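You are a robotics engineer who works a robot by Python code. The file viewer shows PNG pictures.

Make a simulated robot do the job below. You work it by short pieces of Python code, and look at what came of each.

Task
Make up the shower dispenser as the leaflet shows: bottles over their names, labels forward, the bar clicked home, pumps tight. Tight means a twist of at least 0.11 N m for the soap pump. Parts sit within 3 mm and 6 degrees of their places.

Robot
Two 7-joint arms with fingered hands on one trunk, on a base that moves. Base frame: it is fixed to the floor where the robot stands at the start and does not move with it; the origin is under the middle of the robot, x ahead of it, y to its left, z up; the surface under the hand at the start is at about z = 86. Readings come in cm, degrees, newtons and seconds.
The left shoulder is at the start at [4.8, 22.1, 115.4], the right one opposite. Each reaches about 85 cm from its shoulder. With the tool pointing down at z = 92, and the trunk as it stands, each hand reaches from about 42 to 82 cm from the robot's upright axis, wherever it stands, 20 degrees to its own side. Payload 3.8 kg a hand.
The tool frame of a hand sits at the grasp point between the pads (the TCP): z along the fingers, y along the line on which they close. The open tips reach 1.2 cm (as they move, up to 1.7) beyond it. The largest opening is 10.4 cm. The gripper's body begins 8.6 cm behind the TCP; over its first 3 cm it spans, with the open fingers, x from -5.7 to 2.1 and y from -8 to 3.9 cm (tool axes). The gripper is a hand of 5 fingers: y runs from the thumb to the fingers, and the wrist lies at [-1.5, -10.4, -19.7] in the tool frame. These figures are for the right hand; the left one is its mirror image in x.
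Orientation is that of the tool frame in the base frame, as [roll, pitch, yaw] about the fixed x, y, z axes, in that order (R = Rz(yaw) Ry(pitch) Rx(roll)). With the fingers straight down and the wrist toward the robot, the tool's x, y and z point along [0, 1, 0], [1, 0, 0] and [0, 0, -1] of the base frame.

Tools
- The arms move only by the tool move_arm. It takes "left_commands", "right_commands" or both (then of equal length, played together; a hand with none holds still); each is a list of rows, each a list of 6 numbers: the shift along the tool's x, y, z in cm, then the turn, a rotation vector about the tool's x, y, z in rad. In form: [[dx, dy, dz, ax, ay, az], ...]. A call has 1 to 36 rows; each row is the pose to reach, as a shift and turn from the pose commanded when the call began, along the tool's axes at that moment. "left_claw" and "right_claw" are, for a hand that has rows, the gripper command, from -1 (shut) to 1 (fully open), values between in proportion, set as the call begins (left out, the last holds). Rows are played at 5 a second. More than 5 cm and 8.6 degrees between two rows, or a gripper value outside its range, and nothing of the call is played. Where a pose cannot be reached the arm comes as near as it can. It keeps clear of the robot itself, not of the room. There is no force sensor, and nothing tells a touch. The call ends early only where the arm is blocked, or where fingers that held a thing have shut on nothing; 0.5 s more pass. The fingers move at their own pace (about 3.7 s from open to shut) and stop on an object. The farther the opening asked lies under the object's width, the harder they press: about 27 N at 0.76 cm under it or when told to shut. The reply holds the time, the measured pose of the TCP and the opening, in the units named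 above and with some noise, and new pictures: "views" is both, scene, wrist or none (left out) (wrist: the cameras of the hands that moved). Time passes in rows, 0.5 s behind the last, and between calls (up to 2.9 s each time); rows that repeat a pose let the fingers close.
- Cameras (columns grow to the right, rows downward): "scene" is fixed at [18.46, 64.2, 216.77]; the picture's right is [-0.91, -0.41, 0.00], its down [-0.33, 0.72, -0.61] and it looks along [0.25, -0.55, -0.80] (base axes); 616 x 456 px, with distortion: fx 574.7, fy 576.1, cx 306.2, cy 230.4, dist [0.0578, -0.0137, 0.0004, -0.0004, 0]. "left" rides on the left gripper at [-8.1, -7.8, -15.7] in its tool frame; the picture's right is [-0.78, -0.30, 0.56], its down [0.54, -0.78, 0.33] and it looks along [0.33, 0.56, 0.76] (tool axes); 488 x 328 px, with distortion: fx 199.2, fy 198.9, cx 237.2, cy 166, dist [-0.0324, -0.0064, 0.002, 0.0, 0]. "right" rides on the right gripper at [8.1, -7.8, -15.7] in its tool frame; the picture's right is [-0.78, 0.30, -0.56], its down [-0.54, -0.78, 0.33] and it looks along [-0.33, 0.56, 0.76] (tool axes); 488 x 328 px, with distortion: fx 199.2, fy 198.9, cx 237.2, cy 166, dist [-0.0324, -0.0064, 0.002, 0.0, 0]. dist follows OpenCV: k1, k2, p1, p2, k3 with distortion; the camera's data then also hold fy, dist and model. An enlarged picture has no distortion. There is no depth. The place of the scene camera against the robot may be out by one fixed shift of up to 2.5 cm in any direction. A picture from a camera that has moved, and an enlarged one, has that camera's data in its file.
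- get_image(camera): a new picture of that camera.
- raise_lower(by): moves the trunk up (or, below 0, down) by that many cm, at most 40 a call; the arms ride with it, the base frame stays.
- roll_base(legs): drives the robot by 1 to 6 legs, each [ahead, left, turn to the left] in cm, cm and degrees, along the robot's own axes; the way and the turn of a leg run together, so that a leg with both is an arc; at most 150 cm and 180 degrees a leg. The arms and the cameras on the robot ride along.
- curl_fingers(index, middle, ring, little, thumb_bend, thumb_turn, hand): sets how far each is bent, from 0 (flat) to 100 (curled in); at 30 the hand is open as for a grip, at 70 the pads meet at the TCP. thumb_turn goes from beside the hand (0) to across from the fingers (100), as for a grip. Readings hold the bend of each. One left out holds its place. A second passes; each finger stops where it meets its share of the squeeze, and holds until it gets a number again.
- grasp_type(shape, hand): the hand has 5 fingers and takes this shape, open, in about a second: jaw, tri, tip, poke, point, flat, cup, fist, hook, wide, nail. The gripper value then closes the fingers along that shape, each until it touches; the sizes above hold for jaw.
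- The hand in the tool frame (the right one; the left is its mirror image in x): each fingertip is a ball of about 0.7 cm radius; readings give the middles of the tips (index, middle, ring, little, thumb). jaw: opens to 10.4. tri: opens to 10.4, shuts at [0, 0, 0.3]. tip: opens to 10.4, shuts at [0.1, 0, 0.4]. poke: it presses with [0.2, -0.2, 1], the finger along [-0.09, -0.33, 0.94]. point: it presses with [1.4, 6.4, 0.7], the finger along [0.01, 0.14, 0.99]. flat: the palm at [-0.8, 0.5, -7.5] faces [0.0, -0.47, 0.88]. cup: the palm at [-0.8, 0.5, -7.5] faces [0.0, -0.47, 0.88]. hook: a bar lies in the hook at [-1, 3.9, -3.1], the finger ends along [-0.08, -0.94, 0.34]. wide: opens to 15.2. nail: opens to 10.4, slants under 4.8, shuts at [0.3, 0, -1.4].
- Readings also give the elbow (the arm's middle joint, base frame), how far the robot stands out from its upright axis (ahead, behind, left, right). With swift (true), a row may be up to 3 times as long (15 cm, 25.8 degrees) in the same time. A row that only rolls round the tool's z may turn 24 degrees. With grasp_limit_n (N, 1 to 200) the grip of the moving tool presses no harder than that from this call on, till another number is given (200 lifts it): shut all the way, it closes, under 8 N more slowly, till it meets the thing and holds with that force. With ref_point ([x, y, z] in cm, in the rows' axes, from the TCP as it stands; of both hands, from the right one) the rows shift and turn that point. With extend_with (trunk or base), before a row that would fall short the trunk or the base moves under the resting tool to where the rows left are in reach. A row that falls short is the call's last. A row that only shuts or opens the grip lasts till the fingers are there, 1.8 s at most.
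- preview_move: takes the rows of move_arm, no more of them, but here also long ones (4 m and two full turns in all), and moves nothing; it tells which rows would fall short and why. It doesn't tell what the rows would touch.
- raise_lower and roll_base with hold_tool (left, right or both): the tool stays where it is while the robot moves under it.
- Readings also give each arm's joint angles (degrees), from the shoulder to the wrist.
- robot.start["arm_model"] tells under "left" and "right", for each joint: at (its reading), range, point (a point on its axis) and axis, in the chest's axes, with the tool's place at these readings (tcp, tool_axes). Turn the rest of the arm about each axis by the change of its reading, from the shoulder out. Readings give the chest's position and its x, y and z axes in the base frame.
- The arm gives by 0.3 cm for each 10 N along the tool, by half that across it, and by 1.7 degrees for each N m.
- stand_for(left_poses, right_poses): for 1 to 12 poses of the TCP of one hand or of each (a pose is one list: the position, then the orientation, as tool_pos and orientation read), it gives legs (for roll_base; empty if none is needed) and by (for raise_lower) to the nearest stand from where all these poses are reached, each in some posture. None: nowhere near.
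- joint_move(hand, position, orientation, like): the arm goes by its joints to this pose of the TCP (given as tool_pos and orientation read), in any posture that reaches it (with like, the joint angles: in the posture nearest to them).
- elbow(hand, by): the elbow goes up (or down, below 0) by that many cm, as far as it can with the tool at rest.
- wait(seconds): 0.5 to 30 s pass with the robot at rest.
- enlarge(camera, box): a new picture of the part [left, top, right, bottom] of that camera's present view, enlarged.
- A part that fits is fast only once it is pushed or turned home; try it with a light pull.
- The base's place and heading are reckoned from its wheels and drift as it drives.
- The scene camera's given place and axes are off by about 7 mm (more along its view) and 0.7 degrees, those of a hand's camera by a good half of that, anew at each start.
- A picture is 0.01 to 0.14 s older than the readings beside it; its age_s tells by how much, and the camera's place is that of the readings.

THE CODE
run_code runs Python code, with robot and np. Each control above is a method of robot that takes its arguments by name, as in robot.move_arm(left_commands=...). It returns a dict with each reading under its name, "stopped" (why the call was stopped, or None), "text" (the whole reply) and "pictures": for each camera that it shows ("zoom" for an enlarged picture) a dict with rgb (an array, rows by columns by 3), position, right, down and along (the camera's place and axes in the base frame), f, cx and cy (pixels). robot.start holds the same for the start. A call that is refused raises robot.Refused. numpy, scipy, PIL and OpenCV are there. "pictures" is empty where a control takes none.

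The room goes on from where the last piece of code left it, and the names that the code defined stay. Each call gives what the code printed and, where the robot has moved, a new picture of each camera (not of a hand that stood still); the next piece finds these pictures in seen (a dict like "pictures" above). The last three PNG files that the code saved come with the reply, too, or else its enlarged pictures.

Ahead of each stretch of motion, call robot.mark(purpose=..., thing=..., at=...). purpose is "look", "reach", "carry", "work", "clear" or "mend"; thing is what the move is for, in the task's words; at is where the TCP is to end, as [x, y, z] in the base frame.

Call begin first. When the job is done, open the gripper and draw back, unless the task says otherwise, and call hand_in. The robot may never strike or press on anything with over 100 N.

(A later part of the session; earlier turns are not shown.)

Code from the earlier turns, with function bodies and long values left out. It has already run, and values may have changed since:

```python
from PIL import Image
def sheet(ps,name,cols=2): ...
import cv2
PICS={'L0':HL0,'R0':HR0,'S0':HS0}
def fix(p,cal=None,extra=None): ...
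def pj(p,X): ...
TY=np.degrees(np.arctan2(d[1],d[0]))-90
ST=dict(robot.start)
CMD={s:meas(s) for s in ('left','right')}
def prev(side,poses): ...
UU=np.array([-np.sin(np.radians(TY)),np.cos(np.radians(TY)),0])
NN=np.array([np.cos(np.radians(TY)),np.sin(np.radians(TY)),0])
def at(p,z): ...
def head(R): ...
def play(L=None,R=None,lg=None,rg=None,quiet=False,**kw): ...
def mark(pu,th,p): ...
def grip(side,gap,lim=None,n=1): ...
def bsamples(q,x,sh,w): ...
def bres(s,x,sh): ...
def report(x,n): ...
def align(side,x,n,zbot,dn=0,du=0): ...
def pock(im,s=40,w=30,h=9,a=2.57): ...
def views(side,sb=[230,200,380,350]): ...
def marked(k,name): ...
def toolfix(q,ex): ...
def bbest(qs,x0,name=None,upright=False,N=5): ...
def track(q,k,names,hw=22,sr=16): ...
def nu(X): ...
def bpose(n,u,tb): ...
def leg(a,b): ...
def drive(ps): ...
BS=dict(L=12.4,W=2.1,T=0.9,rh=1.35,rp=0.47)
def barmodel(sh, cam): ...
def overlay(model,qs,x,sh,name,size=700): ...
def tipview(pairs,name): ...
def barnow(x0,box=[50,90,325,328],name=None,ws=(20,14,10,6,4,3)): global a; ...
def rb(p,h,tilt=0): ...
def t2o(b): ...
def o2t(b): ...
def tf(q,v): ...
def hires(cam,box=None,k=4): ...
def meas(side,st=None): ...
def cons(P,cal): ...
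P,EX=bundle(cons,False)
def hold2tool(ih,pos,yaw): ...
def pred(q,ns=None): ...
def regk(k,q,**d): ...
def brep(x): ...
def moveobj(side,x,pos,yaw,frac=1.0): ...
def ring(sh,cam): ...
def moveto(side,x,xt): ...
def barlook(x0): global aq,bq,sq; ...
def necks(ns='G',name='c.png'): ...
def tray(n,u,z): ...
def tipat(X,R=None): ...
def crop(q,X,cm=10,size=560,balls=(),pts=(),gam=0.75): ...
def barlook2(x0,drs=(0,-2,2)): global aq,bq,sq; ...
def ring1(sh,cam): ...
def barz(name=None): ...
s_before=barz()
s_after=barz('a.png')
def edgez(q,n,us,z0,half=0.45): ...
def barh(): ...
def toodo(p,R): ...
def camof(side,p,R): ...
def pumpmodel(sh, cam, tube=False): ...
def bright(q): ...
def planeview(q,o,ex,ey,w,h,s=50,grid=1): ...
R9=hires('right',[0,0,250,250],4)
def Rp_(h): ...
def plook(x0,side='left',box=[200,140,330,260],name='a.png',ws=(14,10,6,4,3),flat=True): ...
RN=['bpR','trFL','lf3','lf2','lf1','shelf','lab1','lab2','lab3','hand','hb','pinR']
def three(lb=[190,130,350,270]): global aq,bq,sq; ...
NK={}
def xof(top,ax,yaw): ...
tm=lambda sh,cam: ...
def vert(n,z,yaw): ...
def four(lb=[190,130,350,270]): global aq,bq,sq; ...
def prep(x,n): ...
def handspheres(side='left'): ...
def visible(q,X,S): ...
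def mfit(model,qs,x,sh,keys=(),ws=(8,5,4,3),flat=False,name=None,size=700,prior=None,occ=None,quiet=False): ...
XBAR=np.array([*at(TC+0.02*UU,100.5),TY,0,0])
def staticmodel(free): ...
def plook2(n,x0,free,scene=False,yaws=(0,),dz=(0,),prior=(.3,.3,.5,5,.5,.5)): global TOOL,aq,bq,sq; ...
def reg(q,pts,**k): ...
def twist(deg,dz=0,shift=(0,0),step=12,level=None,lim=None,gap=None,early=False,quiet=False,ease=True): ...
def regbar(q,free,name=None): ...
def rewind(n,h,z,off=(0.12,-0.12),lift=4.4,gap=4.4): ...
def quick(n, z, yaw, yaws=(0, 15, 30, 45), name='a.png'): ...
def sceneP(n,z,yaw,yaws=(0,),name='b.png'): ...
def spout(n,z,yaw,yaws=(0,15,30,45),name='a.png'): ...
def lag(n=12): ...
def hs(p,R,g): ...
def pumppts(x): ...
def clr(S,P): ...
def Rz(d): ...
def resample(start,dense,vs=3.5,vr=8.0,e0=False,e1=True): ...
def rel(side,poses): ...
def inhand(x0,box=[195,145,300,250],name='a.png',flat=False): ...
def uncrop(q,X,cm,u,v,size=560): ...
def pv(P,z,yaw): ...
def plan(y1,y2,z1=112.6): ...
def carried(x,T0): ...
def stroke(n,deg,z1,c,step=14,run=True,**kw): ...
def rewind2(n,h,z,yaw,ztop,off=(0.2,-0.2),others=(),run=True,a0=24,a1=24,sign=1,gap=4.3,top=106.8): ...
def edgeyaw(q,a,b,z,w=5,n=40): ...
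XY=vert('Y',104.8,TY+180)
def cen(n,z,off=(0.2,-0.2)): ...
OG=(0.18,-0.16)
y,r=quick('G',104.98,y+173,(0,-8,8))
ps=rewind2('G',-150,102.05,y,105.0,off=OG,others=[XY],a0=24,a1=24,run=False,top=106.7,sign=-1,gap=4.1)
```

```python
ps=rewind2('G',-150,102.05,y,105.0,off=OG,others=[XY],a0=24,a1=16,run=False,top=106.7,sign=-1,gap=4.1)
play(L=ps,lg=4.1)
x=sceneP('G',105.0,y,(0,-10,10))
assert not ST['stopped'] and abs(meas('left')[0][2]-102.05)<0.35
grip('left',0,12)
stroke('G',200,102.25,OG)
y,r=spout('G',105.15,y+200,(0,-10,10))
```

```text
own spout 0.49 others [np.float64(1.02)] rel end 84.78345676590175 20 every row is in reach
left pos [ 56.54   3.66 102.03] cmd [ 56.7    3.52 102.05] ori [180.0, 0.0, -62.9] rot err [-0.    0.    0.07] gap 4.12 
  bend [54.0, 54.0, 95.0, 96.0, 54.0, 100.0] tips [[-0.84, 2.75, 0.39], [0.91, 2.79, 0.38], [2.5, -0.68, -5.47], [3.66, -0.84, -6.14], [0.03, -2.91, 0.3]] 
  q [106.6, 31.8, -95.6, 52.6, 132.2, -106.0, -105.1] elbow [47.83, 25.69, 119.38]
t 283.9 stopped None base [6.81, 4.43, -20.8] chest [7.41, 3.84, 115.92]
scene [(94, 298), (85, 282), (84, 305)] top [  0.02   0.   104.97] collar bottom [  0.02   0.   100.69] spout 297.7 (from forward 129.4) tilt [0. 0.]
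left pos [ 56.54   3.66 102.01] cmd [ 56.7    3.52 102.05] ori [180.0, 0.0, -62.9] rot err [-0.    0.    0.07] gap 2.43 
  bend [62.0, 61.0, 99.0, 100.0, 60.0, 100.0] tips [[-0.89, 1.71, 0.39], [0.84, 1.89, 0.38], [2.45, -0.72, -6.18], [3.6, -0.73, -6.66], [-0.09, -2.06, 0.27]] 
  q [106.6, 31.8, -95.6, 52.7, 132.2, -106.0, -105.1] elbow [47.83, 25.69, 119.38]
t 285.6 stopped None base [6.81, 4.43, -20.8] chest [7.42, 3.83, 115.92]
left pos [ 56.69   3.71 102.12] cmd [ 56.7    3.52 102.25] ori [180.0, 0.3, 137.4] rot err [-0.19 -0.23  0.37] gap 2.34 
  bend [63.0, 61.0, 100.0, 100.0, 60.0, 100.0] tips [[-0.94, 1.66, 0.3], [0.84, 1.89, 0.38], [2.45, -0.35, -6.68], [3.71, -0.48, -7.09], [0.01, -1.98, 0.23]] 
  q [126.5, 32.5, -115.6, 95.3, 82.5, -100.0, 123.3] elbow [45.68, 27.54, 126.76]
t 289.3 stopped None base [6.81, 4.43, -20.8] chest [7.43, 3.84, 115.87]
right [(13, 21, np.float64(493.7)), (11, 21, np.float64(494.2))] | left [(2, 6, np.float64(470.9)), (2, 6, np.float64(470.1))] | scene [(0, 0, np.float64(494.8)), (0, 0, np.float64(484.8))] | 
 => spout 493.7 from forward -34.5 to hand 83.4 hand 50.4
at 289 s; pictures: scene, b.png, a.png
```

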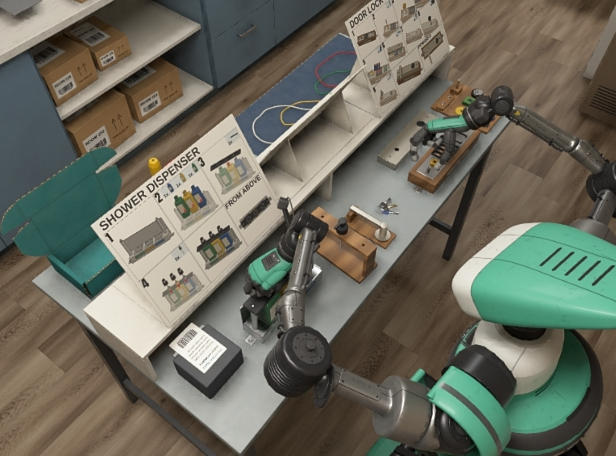

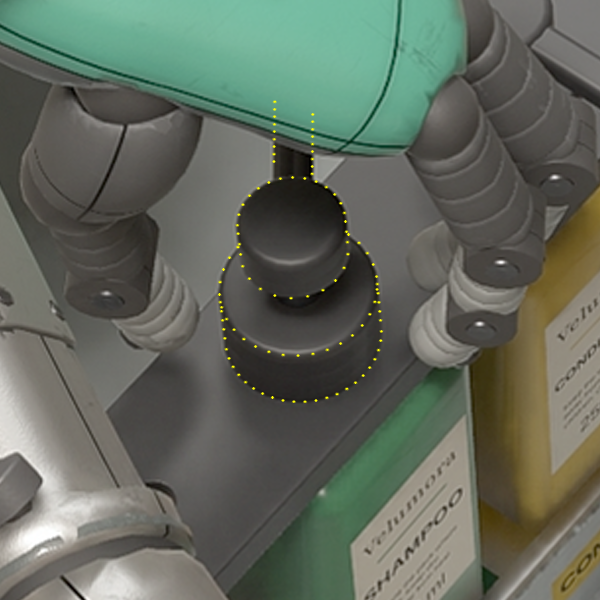

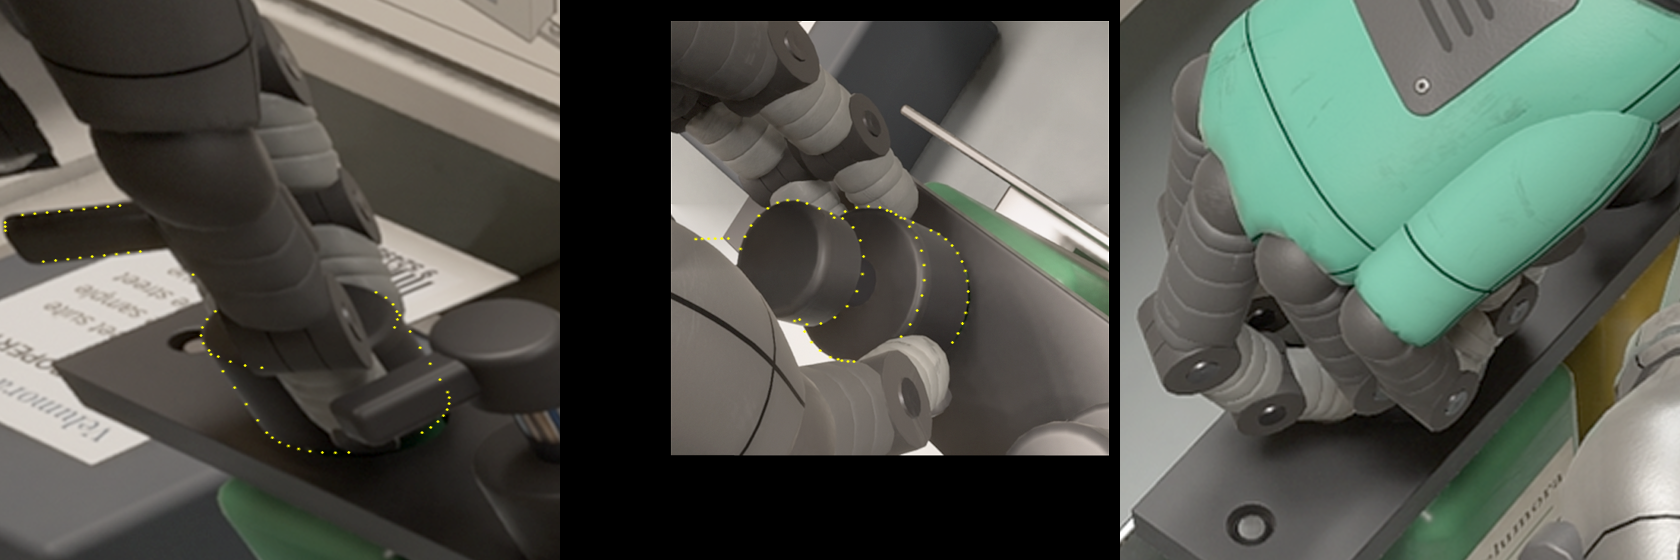

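```python
ps=rewind2('G',-150,102.2,y,105.17,off=OG,others=[XY],a0=24,a1=24,run=False,top=106.85,sign=-1,gap=4.1)
play(L=ps,lg=4.1,quiet=True)
y,r=quick('G',105.15,y,(0,-8,8),name='c.png')
assert not ST['stopped'] and abs(meas('left')[0][2]-102.2)<0.35 and abs(r+76)<12
grip('left',0,12)
stroke('G',200,102.4,OG)
y,r=quick('G',105.3,y+200,(0,-8,8))
ps=rewind2('G',y-120-720,102.38,y,105.32,off=OG,others=[XY],a0=8,a1=24,run=False,top=107.0,sign=-1,gap=4.1)
```

```text
own spout 0.61 others [np.float64(1.02)] rel end -76.26192761090897 19 every row is in reach
[(63, 493), (61, 493), (43, 503)] spout 493.3 from forward -34.9, to hand -76.6, hand -150.1 in hand [ 0.03 -0.3  -3.14]
left pos [ 56.58   3.56 102.06] cmd [ 56.7    3.52 102.2 ] ori [179.8, 0.1, -63.0] rot err [-0.01  0.22 -0.03] gap 2.36 
  bend [62.0, 62.0, 98.0, 100.0, 59.0, 100.0] tips [[-0.9, 1.71, 0.43], [0.84, 1.71, 0.39], [2.47, -0.62, -5.96], [3.61, -0.79, -6.54], [-0.03, -2.19, 0.33]] 
  q [106.0, 31.8, -94.2, 52.5, 131.3, -106.5, -104.7] elbow [47.72, 26.12, 118.96]
t 296.3 stopped None base [6.81, 4.43, -20.8] chest [7.41, 3.84, 115.92]
left pos [ 56.57   3.84 102.37] cmd [ 56.7    3.52 102.4 ] ori [179.8, 0.3, 137.3] rot err [-0.04 -0.36  0.27] gap 2.15 
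  bend [62.0, 62.0, 100.0, 100.0, 60.0, 100.0] tips [[-0.9, 1.71, 0.43], [0.92, 1.77, 0.41], [2.49, -0.53, -6.61], [3.78, -0.58, -7.07], [0.12, -2.18, 0.32]] 
  q [125.1, 33.1, -113.6, 95.4, 81.1, -101.5, 123.2] elbow [45.79, 27.65, 126.07]
t 300.1 stopped None base [6.81, 4.43, -20.8] chest [7.42, 3.85, 115.93]
[(52, 691), (52, 691), (45, 698)] spout 691.3 from forward 163.0, to hand -79.2, hand 50.4 in hand [ 0.01 -0.26 -3.09]
own spout 0.67 others [np.float64(1.03)] rel end 120.0 20 every row is in reach
at 300 s; pictures: scene, c.png, a.png
```

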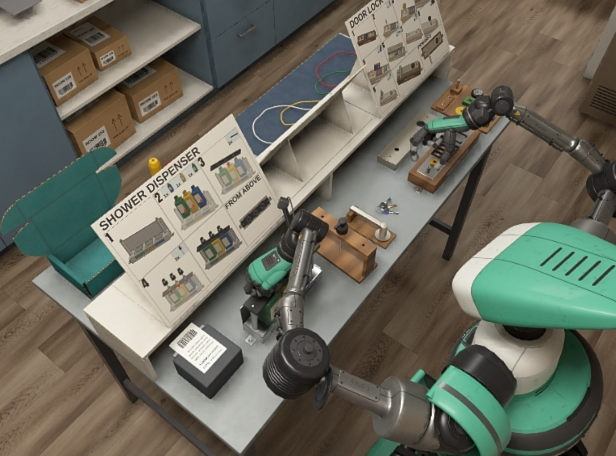

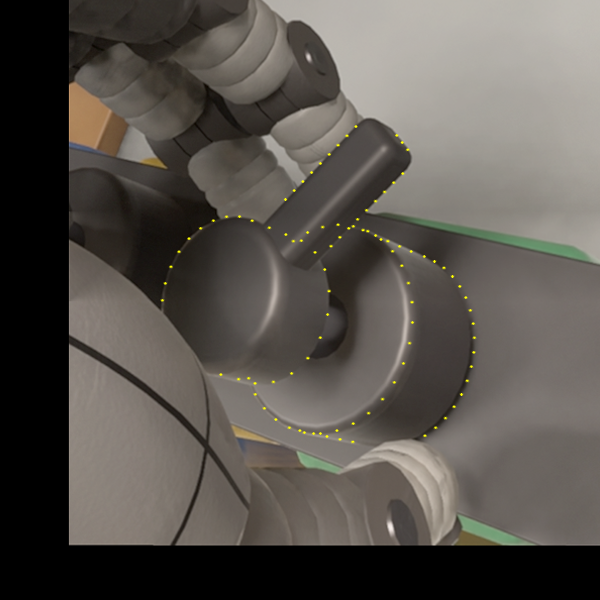

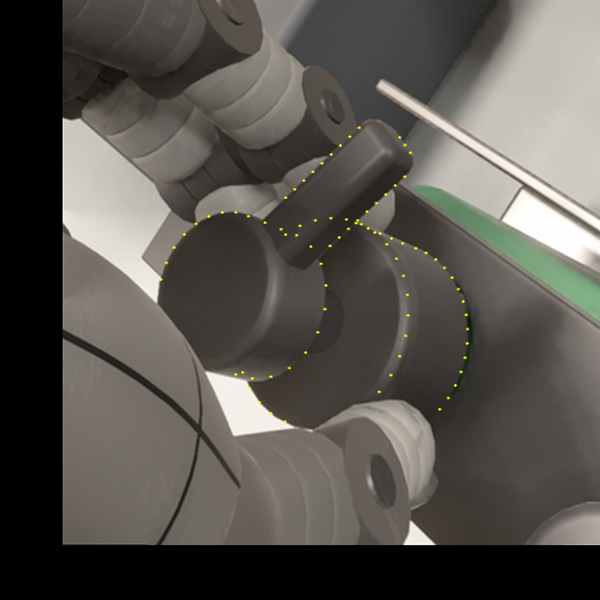

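```python
ps=rewind2('G',y-120-720,102.42,y,105.32,off=(0.36,0.0),others=[XY],a0=8,a1=24,run=False,top=107.0,sign=-1,gap=4.1)
play(L=ps,lg=4.1,quiet=True)
x=sceneP('G',105.3,y,(0,-10,10))
assert not ST['stopped'] and abs(meas('left')[0][2]-102.4)<0.35
grip('left',0,12)
p,R=CMD['left']; ps=stroke('G',200,102.42,(0.27,-0.08),run=False)
ang=[(head(q[1])-head(R))%360 for q in ps]
ps=[(at(q[0],np.interp(a,[0,140,200],[102.42,102.6,102.85])),q[1]) for q,a in zip(ps,ang)]
play(L=ps)
x=plook2('G',vert('G',105.4,171),'B',yaws=(0,-15),dz=(0,.35))
```

```text
own spout 0.63 others [np.float64(1.03)] rel end 120.0 20 every row is in reach
scene [(95, 691), (92, 691), (92, 691)] top [ -0.02  -0.   105.36] collar bottom [ -0.02  -0.   101.08] spout 690.9 (from forward 162.7) tilt [0. 0.]
left pos [ 56.9    3.82 102.22] cmd [ 56.91   3.64 102.42] ori [-180.0, -0.1, -61.7] rot err [-0.09 -0.05  0.  ] gap 2.4 
  bend [62.0, 61.0, 99.0, 100.0, 60.0, 100.0] tips [[-0.9, 1.68, 0.37], [0.85, 1.87, 0.43], [2.54, -0.64, -6.16], [3.62, -0.73, -6.71], [0.01, -2.01, 0.33]] 
  q [104.6, 32.1, -90.6, 52.0, 128.8, -107.2, -103.5] elbow [48.12, 26.07, 118.33]
t 307.3 stopped None base [6.81, 4.43, -20.8] chest [7.42, 3.84, 115.9]
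left pos [ 56.64   3.78 102.76] cmd [ 56.73   3.49 102.85] ori [179.8, 0.1, 138.4] rot err [ 0.09 -0.2   0.1 ] gap 2.31 
  bend [62.0, 61.0, 100.0, 100.0, 60.0, 100.0] tips [[-0.9, 1.68, 0.37], [0.83, 1.9, 0.38], [2.59, -0.37, -6.53], [3.67, -0.59, -7.01], [0.01, -2.01, 0.33]] 
  q [123.0, 33.2, -110.6, 94.3, 80.0, -104.2, 123.2] elbow [46.15, 27.32, 125.56]
t 311.5 stopped None base [6.81, 4.43, -20.8] chest [7.44, 3.83, 115.92]
regbar [0.1  0.27 0.41] [0.01 0.01 0.03] med 0.54 62
[(62, np.float64(105.82), 173), (56, np.float64(105.85), 166), (51, np.float64(105.85), 175), (43, np.float64(105.37), 190)]
top [ -0.25   0.01 105.82] collar bottom [ -0.23   0.01 101.54] spout 173.0 (from forward 4.8) tilt [0.37 0.05]
tool [ -0.15   0.21 102.44] head 51.4 cmd [  0.21  -0.19 102.85]
at 312 s; pictures: scene, left, b.png, a.png
```

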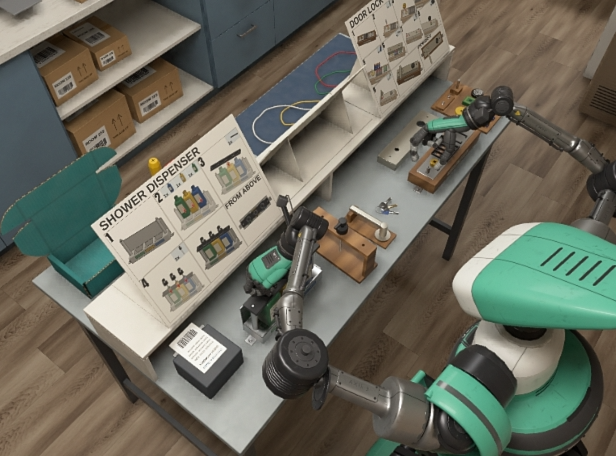

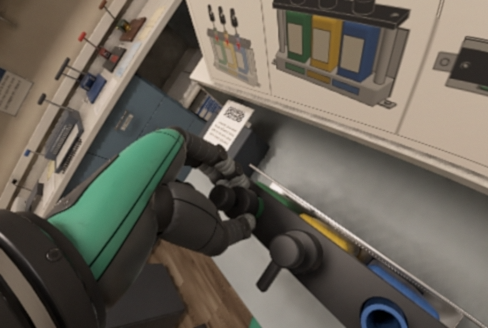

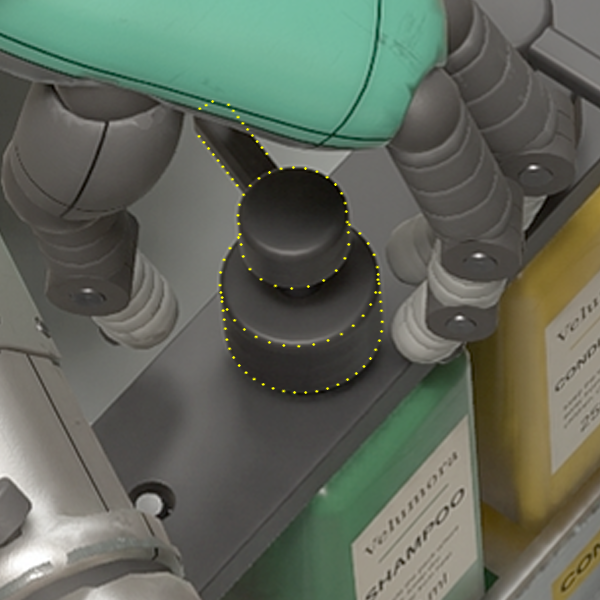

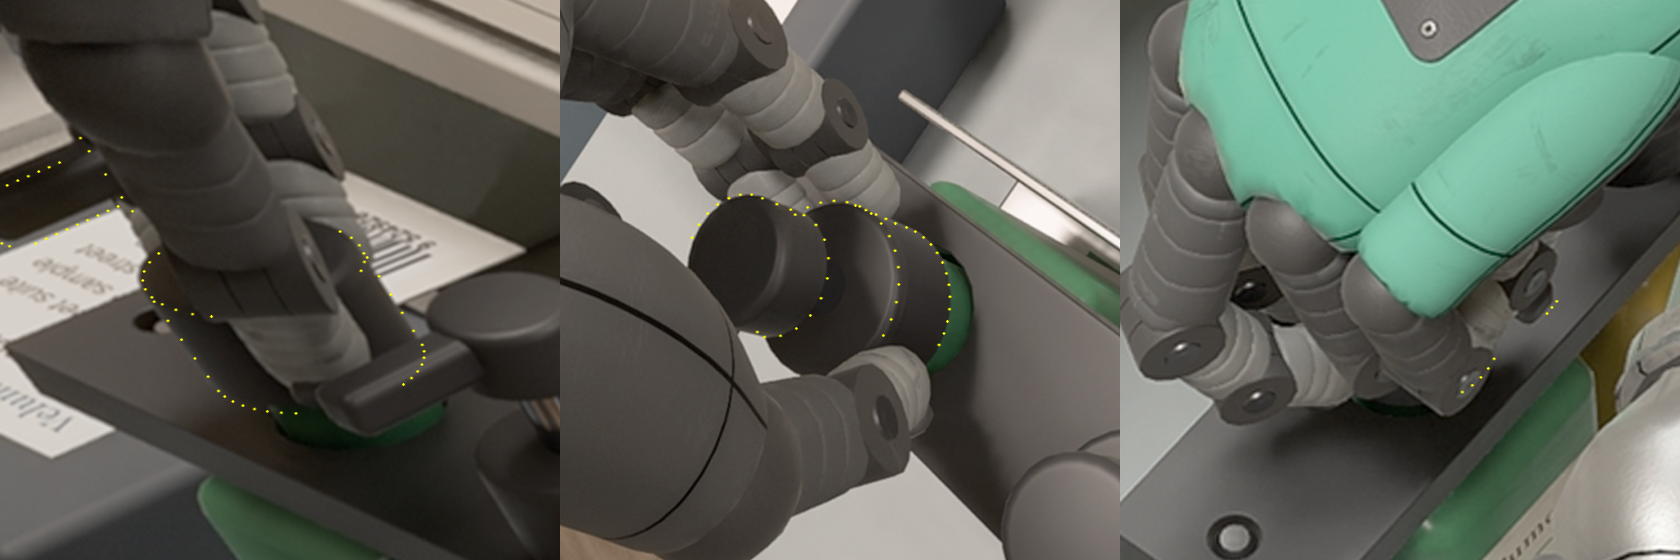

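```python
print(BS,XBAR)
barh()
```

```text
{'L': 12.34, 'W': 2.09, 'T': 0.92, 'rh': 1.34, 'rp': 0.45} [ 55.28  -2.52 100.5  -11.78   0.     0.  ]
[100.39, 100.28, 100.68, 100.71, 100.88, 100.5, 100.5] [100.39, 100.71, 100.39, 100.54]
at 312 s; pictures: 2072_zoom.png, 2073_zoom.png, 2074_zoom.png
```

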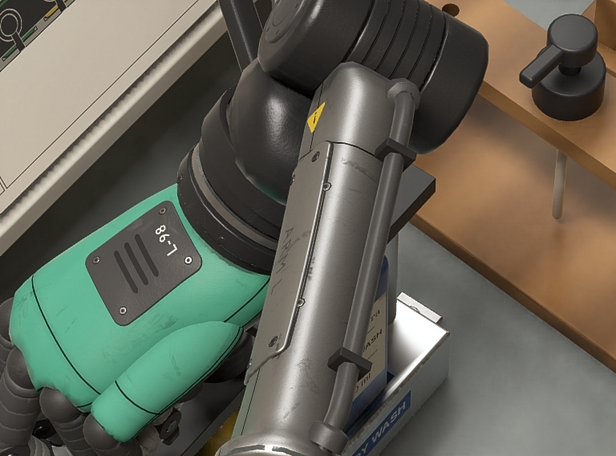

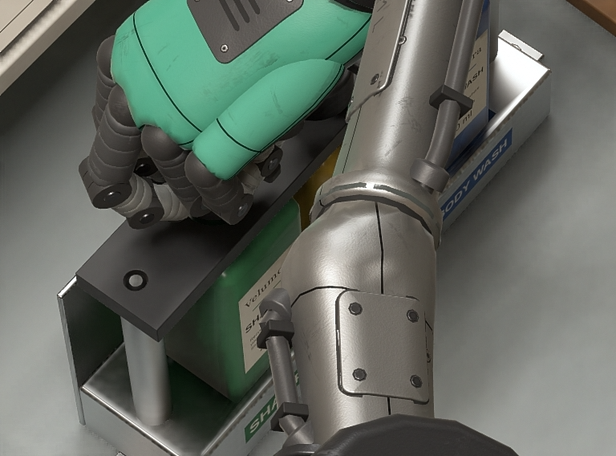

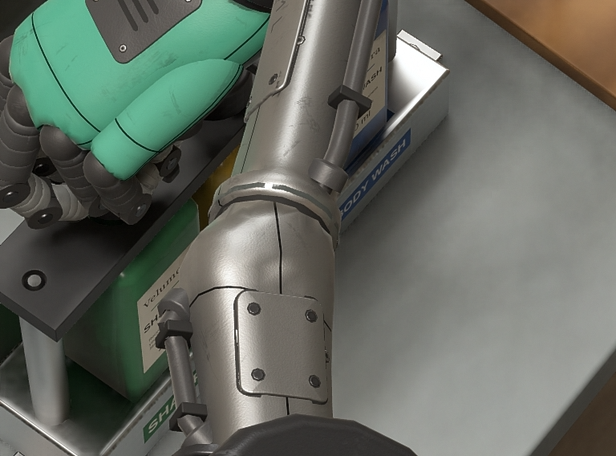

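```python
A=bright(fix(hires('right',[30,60,190,175],6))); Image.fromarray(A['rgb']).resize((1440,1020),Image.LANCZOS).save('a.png')
S=bright(fix(hires('scene',[230,225,335,350],6))); Image.fromarray(S['rgb']).resize((1050,1250),Image.LANCZOS).save('b.png')
L=bright(fix(hires('left',[170,130,440,328],4))); Image.fromarray(L['rgb']).save('c.png')
```

```text
at 312 s; pictures: a.png, b.png, c.png
```

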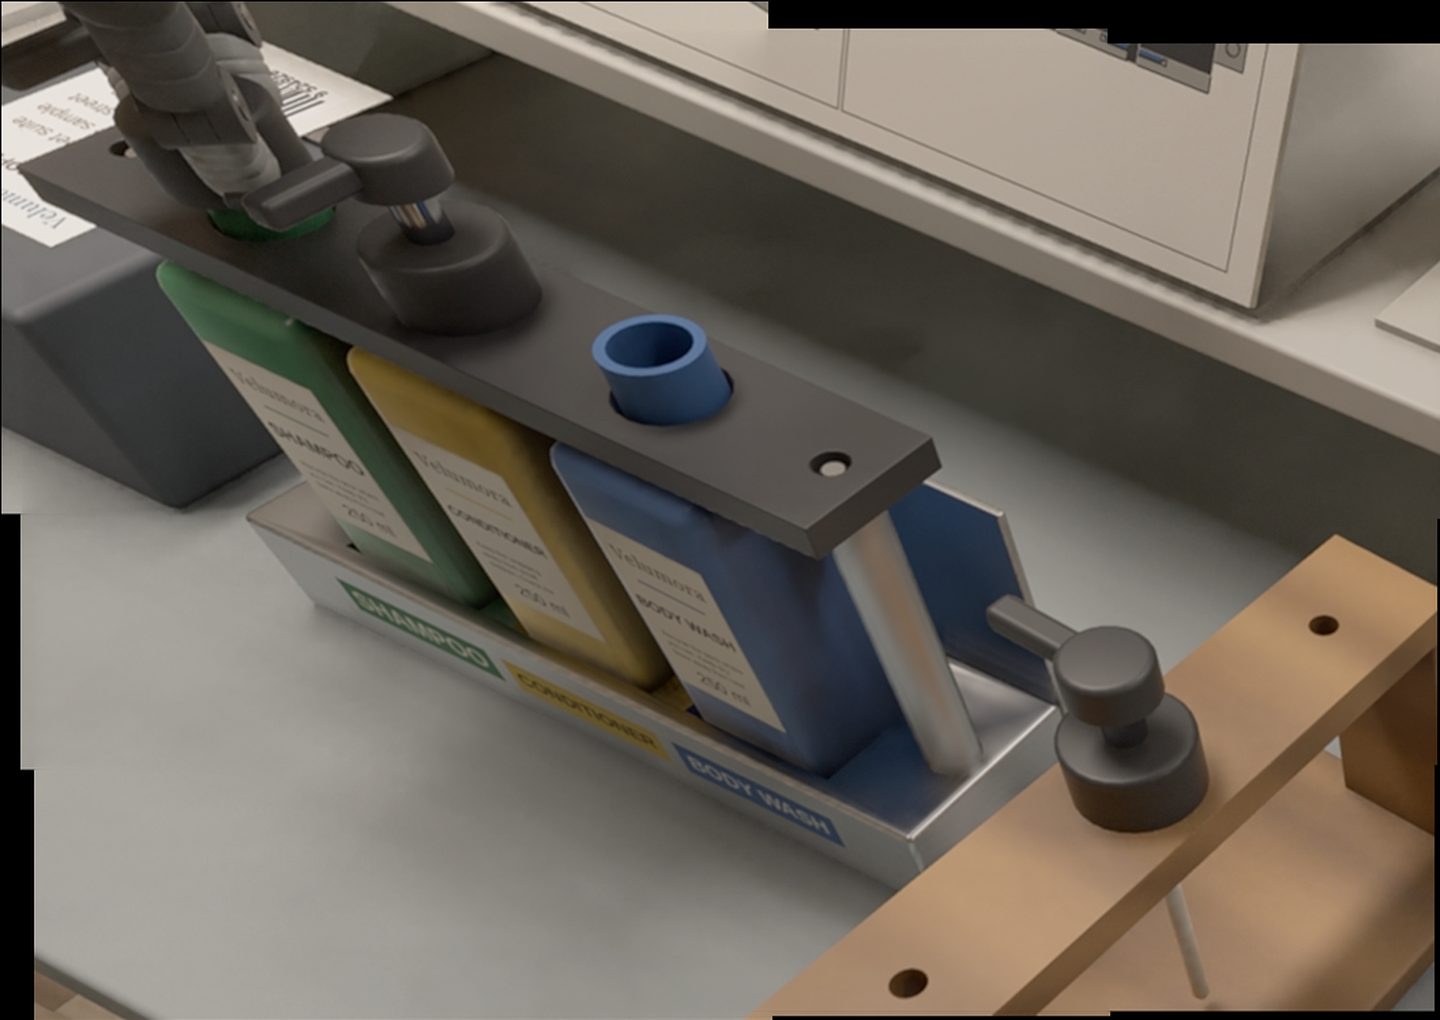

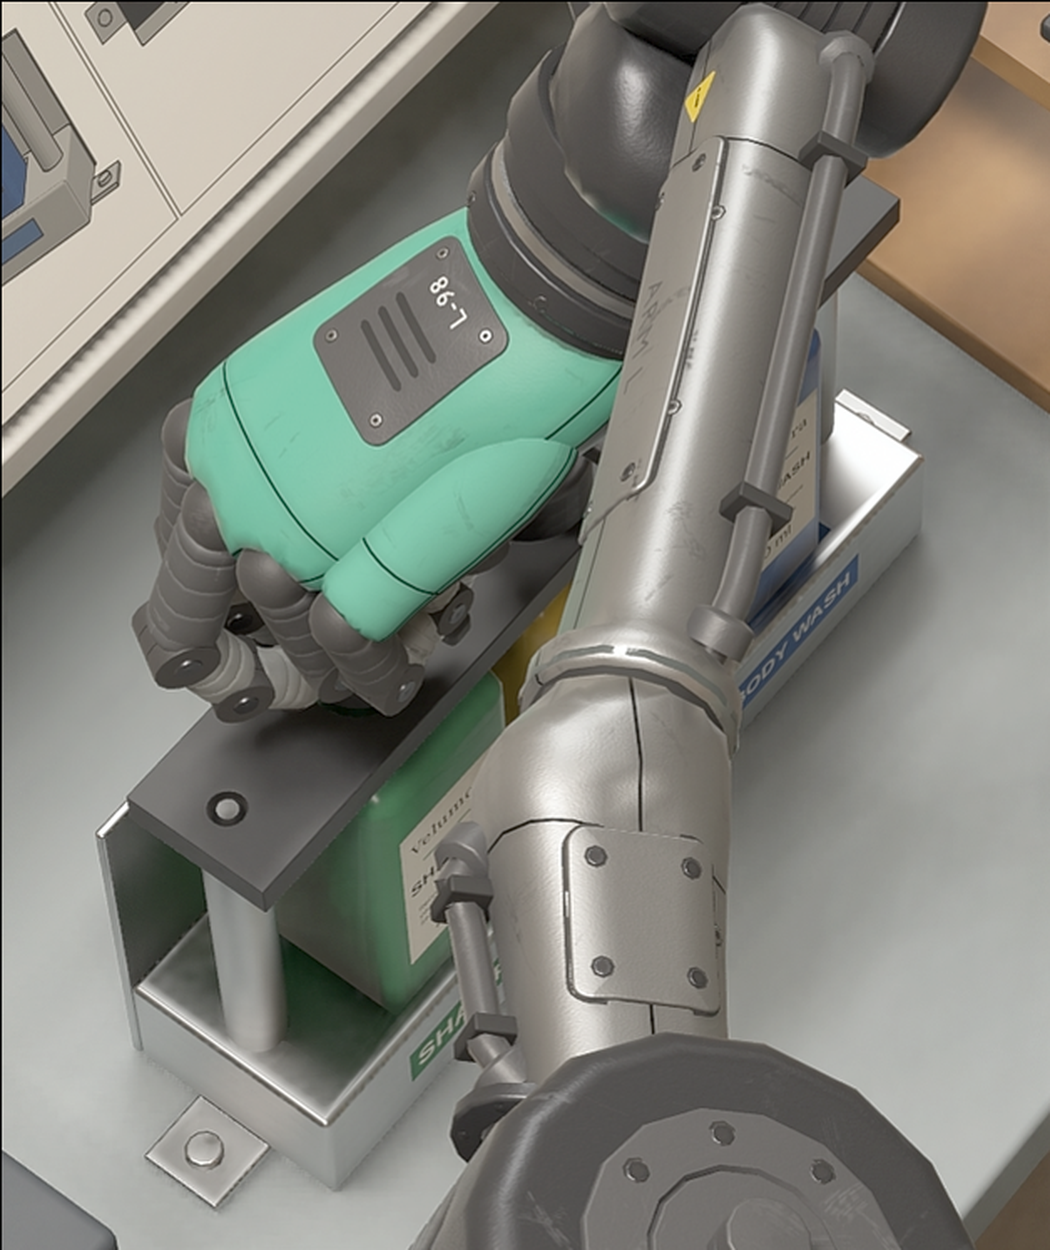

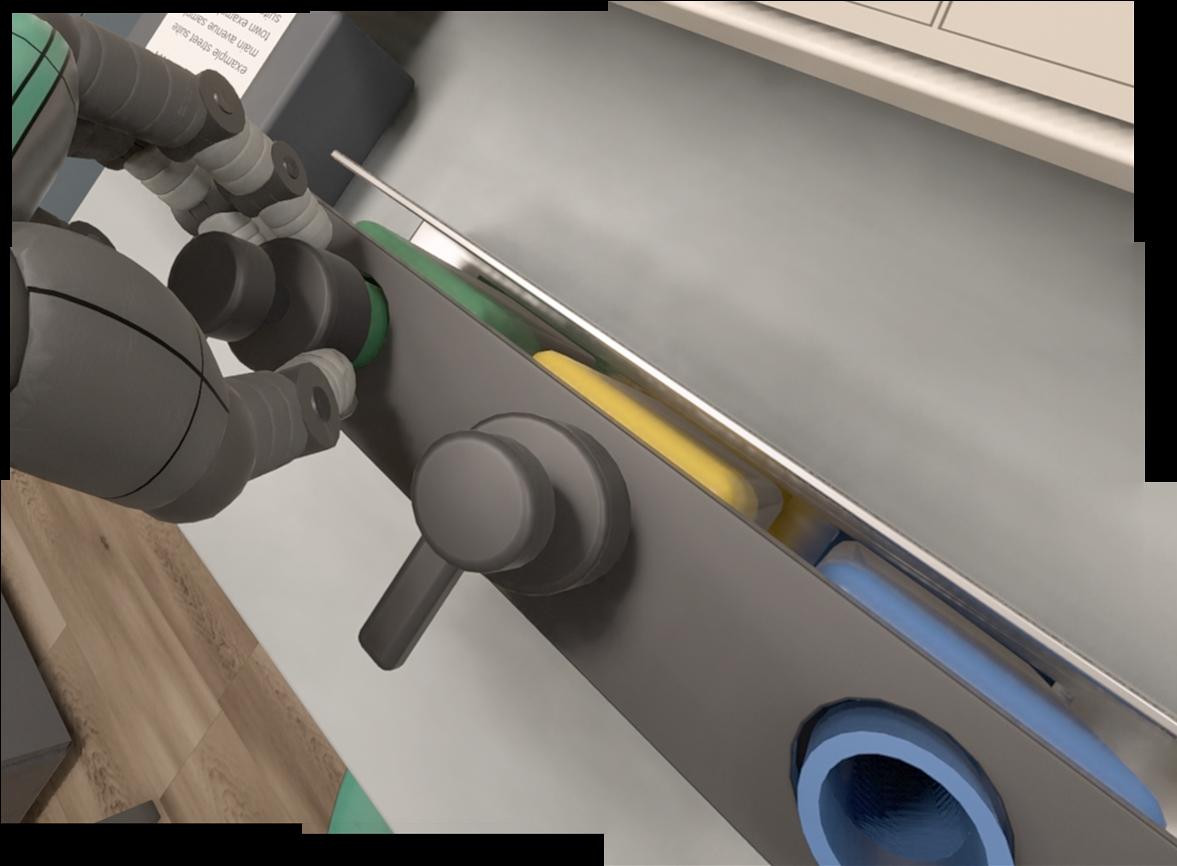

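```python
a=hires('right',[0,0,250,250],4); old=R9 if isinstance(R9,dict) else PICS['R9']
print(old['rgb'].shape,a['rgb'].shape,old['f'],a['f'],old['cx'],a['cx'],old['cy'],a['cy'])
o=fix(old); n_=dict(o,rgb=a['rgb'],f=a['f'],cx=a['cx'],cy=a['cy'])
ims=[]
for u in(11,-11):
    for q in(o,n_): ims.append(crop(bright(q),tray(0,u,100.5),9,pts=[tray(s*2.09,np.sign(u)*12.34,100.5) for s in np.linspace(-1,1,9)]+[tray(-2.09,np.sign(u)*v,100.5) for v in(9,10,11)],gam=1))
sheet(ims,'a.png',2)
```

```text
(1170, 1200, 3) (1170, 1200, 3) 796.8 796.8 1136.0985978881772 1136.0985978881772 796.3862212220874 796.3862212220874
at 312 s; pictures: a.png
```

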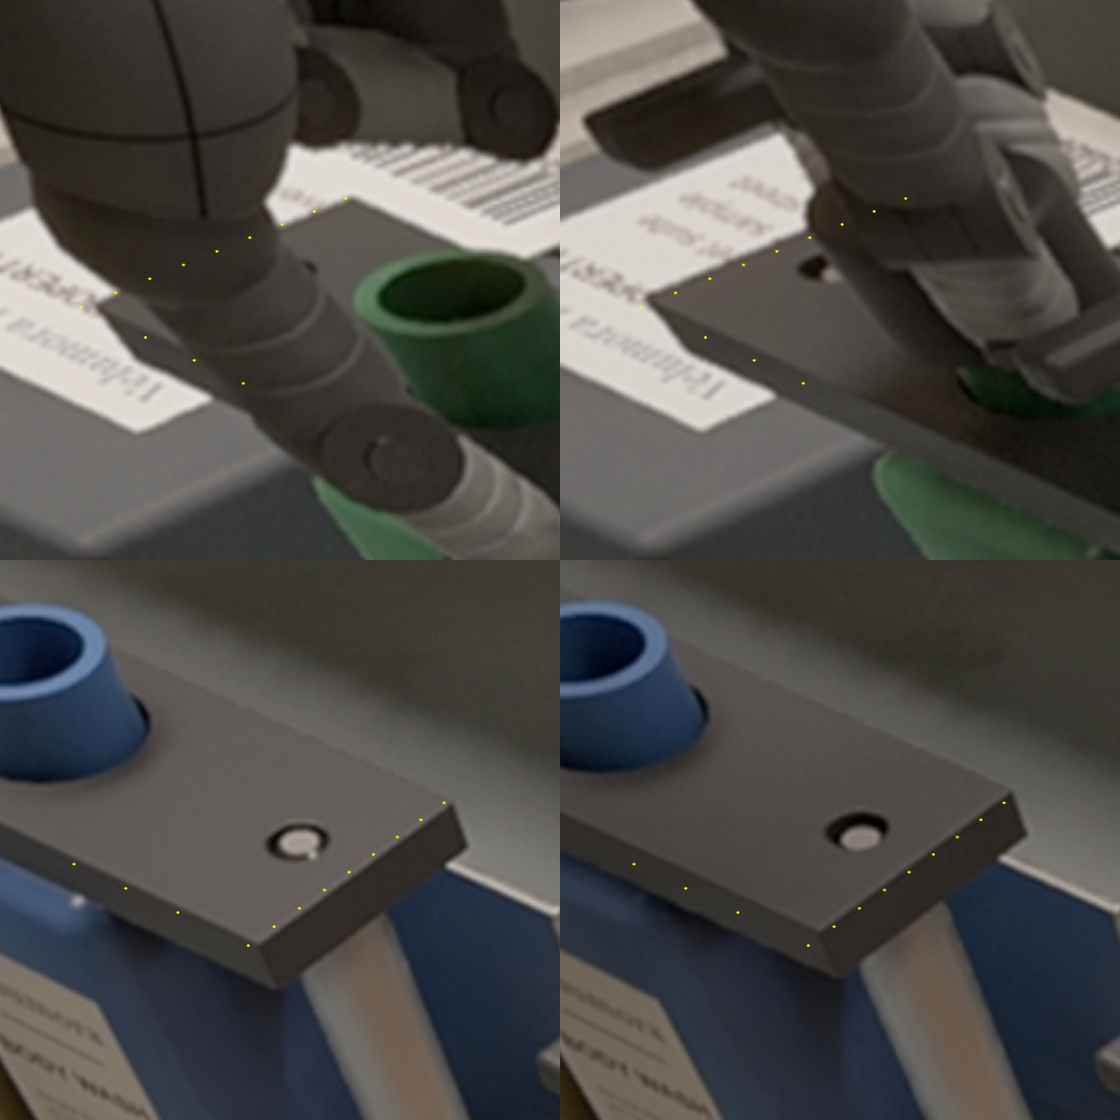

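```python
sn=fix(hires('scene',[230,215,350,335],6))
print([(q['rgb'].shape,q['cx'],q['cy'],q['position']) for q in (s_before,s_after,sn)])
ims=[]
for u in(11,-11):
    for q in(s_before,s_after,sn): ims.append(crop(bright(q),tray(0,u,100.0),8,pts=[tray(s*2.09,np.sign(u)*12.34,100.5) for s in np.linspace(-1,1,9)]+[tray(s*2.09,np.sign(u)*v,100.5) for v in(9,10,11) for s in(-1,1)]+[tray(0,np.sign(u)*11.16,100.5)],gam=1))
sheet(ims,'a.png',3)
```

```text
[((718, 718, 3), 456.3587756525784, 93.01580140689497, array([ 17.05,  63.62, 218.14])), ((718, 718, 3), 456.3587756525784, 93.01580140689497, array([ 17.05,  63.62, 218.14])), ((718, 718, 3), 456.3587756525784, 93.01580140689497, array([ 17.05,  63.62, 218.14]))]
at 312 s; pictures: a.png
```

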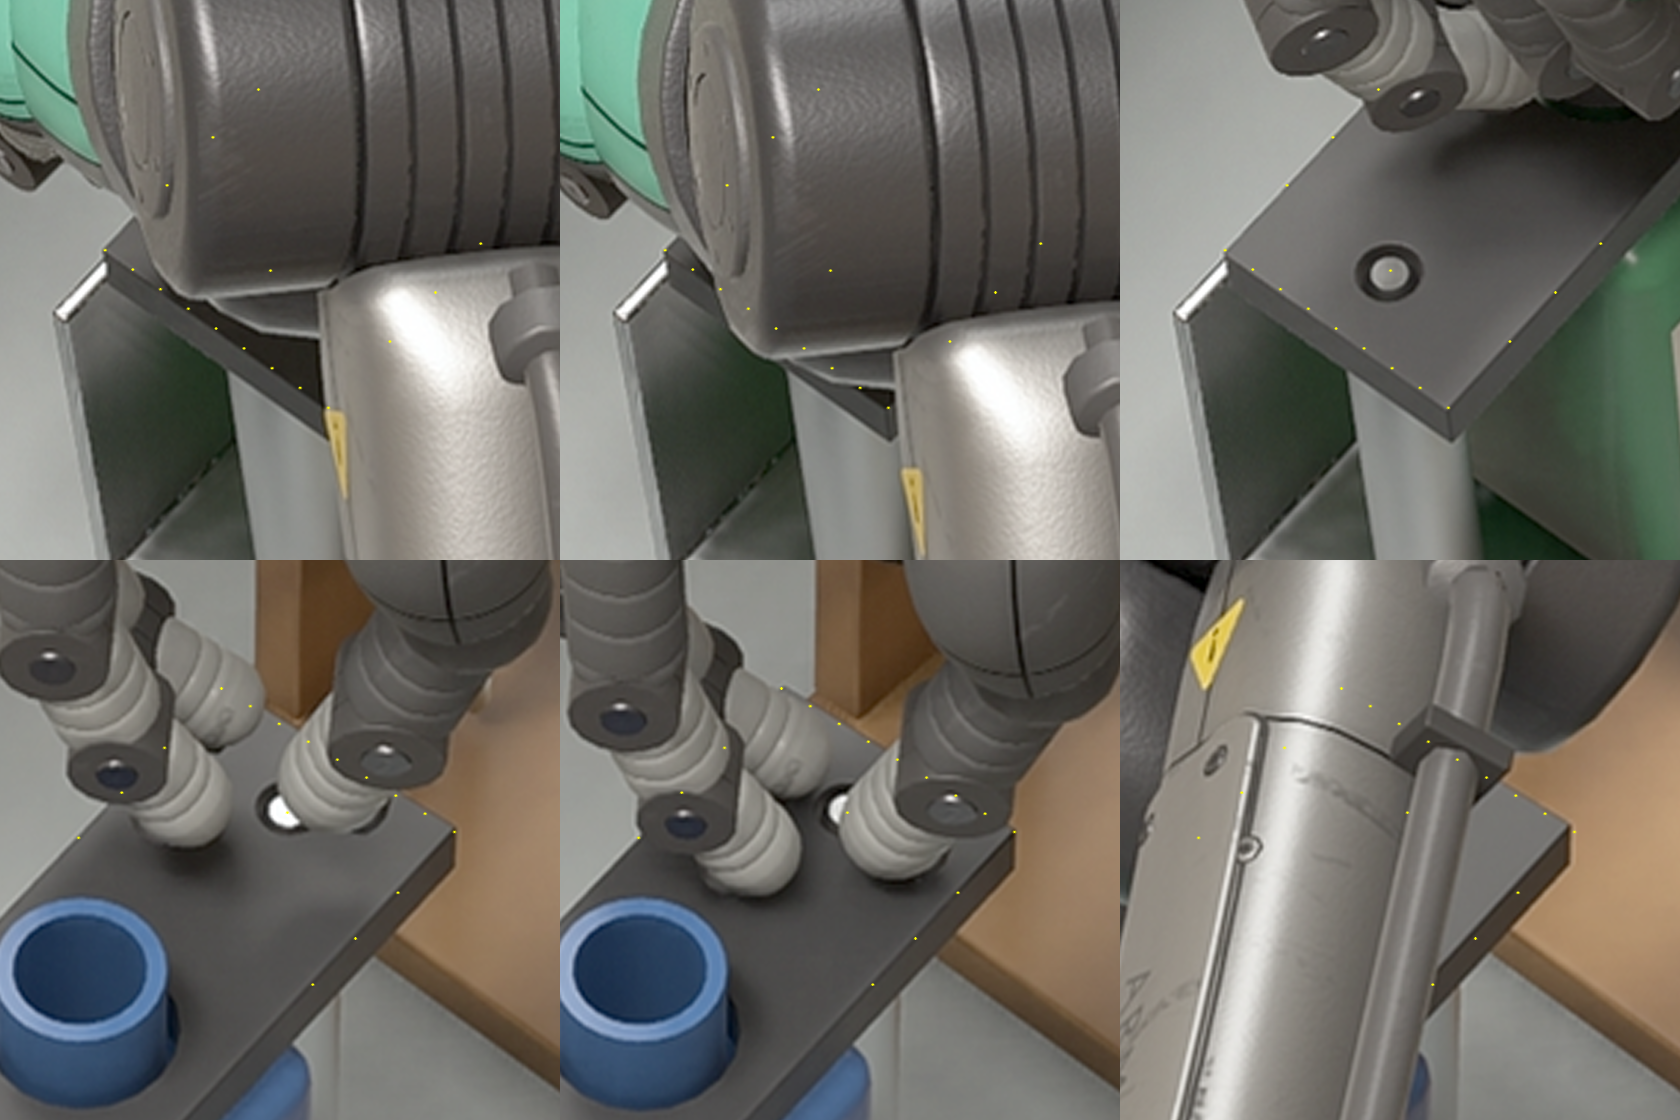

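```python
a=hires('right',[0,0,250,250],4); tr=[t for t in track(a,'R9',RN) if t[0]!='pinR']; ex=reg(a,tr)['ex']; print([t[0] for t in tr],ex)
An=fix(a,None,ex); Ao=fix(R9 if isinstance(R9,dict) else PICS['R9'],None,EX['R9'])
def shift(qo,qn,X,hw=14,sr=14,k=3):
    out=[]
    for q,m in((qo,hw),(qn,hw+sr)):
        u=pj(q,X)[0]; g=cv2.cvtColor(bright(q)['rgb'],cv2.COLOR_RGB2GRAY); out.append(cv2.warpAffine(g,np.array([[k,0,k*m-k*u[0]],[0,k,k*m-k*u[1]]],float),(2*k*m+1,2*k*m+1),flags=cv2.INTER_CUBIC))
    _,v,_,l=cv2.minMaxLoc(cv2.matchTemplate(out[1],out[0],cv2.TM_CCOEFF_NORMED)); d=(np.array(l)-k*sr)/k
    J=np.stack([(pj(qn,X+.1*e)[0]-pj(qn,X)[0])/.1 for e in(NN,UU,np.array([0,0,1.]))],1); return d,J,round(v,2)
for nm,X in dict(Glab=tray(-2,6.4,94),Ylab=tray(-2,0,94),Blab=tray(-2,-6.4,94),barRf=tray(-2.09,-12.34,100.1),barRb=tray(2.09,-12.34,100.1),barLf=tray(-2.09,12.34,100.3),Bneck=at(NK['B'],101.96)).items():
    d,J,v=shift(Ao,An,X,hw=8 if nm=='barLf' else 16); print(nm,d,v,'if n,z only:',np.linalg.solve(J[:,[0,2]],d))
sheet([crop(bright(q),tray(-1,5,97),18,size=800,gam=1) for q in(Ao,An)],'a.png',2)
```

```text
['bpR', 'trFL', 'lf3', 'lf2', 'shelf', 'lab1', 'lab2', 'lab3', 'hand', 'hb'] [-0.14 -0.11 -0.05  0.    0.    0.  ]
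Glab [-3.    0.33] 0.99 if n,z only: [-0.14  0.07]
Ylab [-3.33 -1.  ] 0.99 if n,z only: [-0.13  0.17]
Blab [0.33 0.33] 1.0 if n,z only: [ 0.01 -0.03]
barRf [-0.67 -2.33] 0.96 if n,z only: [0.02 0.13]
barRb [-0.33 -2.67] 0.98 if n,z only: [0.03 0.15]
barLf [-3.   -0.67] 0.96 if n,z only: [-0.09  0.08]
Bneck [0.33 0.33] 1.0 if n,z only: [ 0.01 -0.02]
at 312 s; pictures: a.png
```

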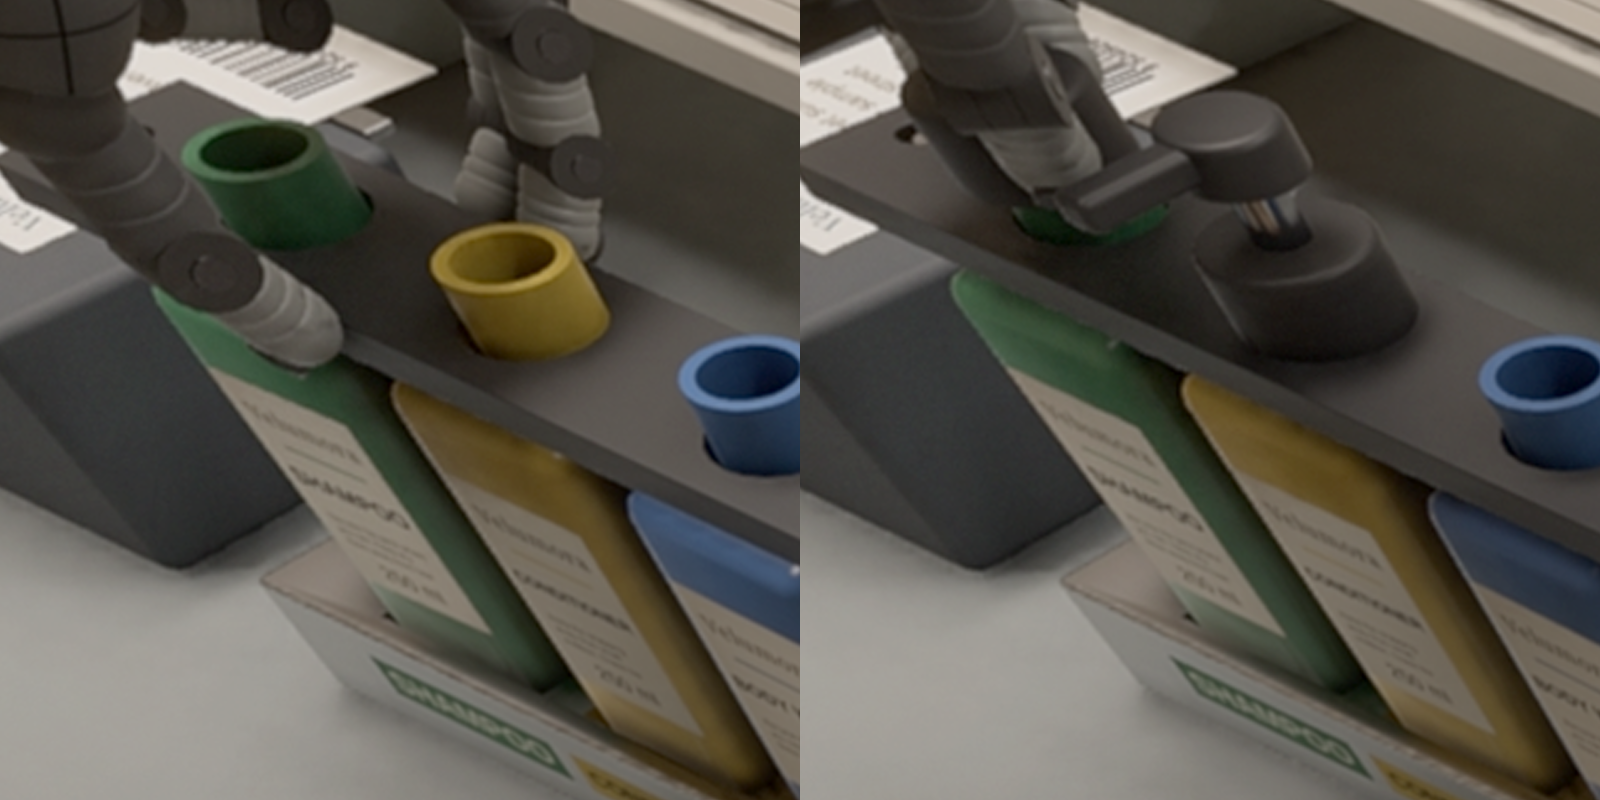

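```python
for nm,X,hw in (('barRf',tray(-2.09,-12.34,100.1),10),('barLf',tray(-2.09,12.34,99.7),5)):
    d,J,v=shift(Ao,An,X if nm=='barRf' else tray(-2.09,12.34,100.3),hw=10,k=6); 
    for so in (s_before,s_after):
        d2,J2,v2=shift(so,sn,X if nm=='barRf' else tray(2.09,12.34,100.5),hw=hw,sr=6,k=6)
        s,res,*_=np.linalg.lstsq(np.vstack([J,J2]),np.concatenate([d,d2]),rcond=None); print(nm,d,d2,v,v2,'n,u,z',s,res)
for nm,X in dict(plate=tray(2.9,12.6,97),tab=tray(0,-14,86),lab=tray(-3,-6.4,87.5),rack=np.array([44,-19,86.5])).items(): print(nm,shift(s_before,sn,X,hw=14,sr=6,k=6)[::2])
```

```text
barRf [ 0.   -2.67] [-1.83 -0.83] 0.97 0.99 n,u,z [0.07 0.05 0.07] [0.25]
barRf [ 0.   -2.67] [-1.67 -1.33] 0.97 0.95 n,u,z [0.07 0.04 0.09] [0.1]
barLf [-1.67  0.67] [0.33 0.5 ] 0.89 0.91 n,u,z [-0.05  0.02  0.01] [0.62]
barLf [-1.67  0.67] [0.   0.33] 0.89 0.96 n,u,z [-0.04  0.02  0.01] [0.99]
plate (array([0., 0.]), 0.99)
tab (array([0., 0.]), 1.0)
lab (array([0., 0.]), 0.93)
rack (array([ 0.  , -0.33]), 1.0)
at 312 s; pictures: none, as the robot has not moved
```

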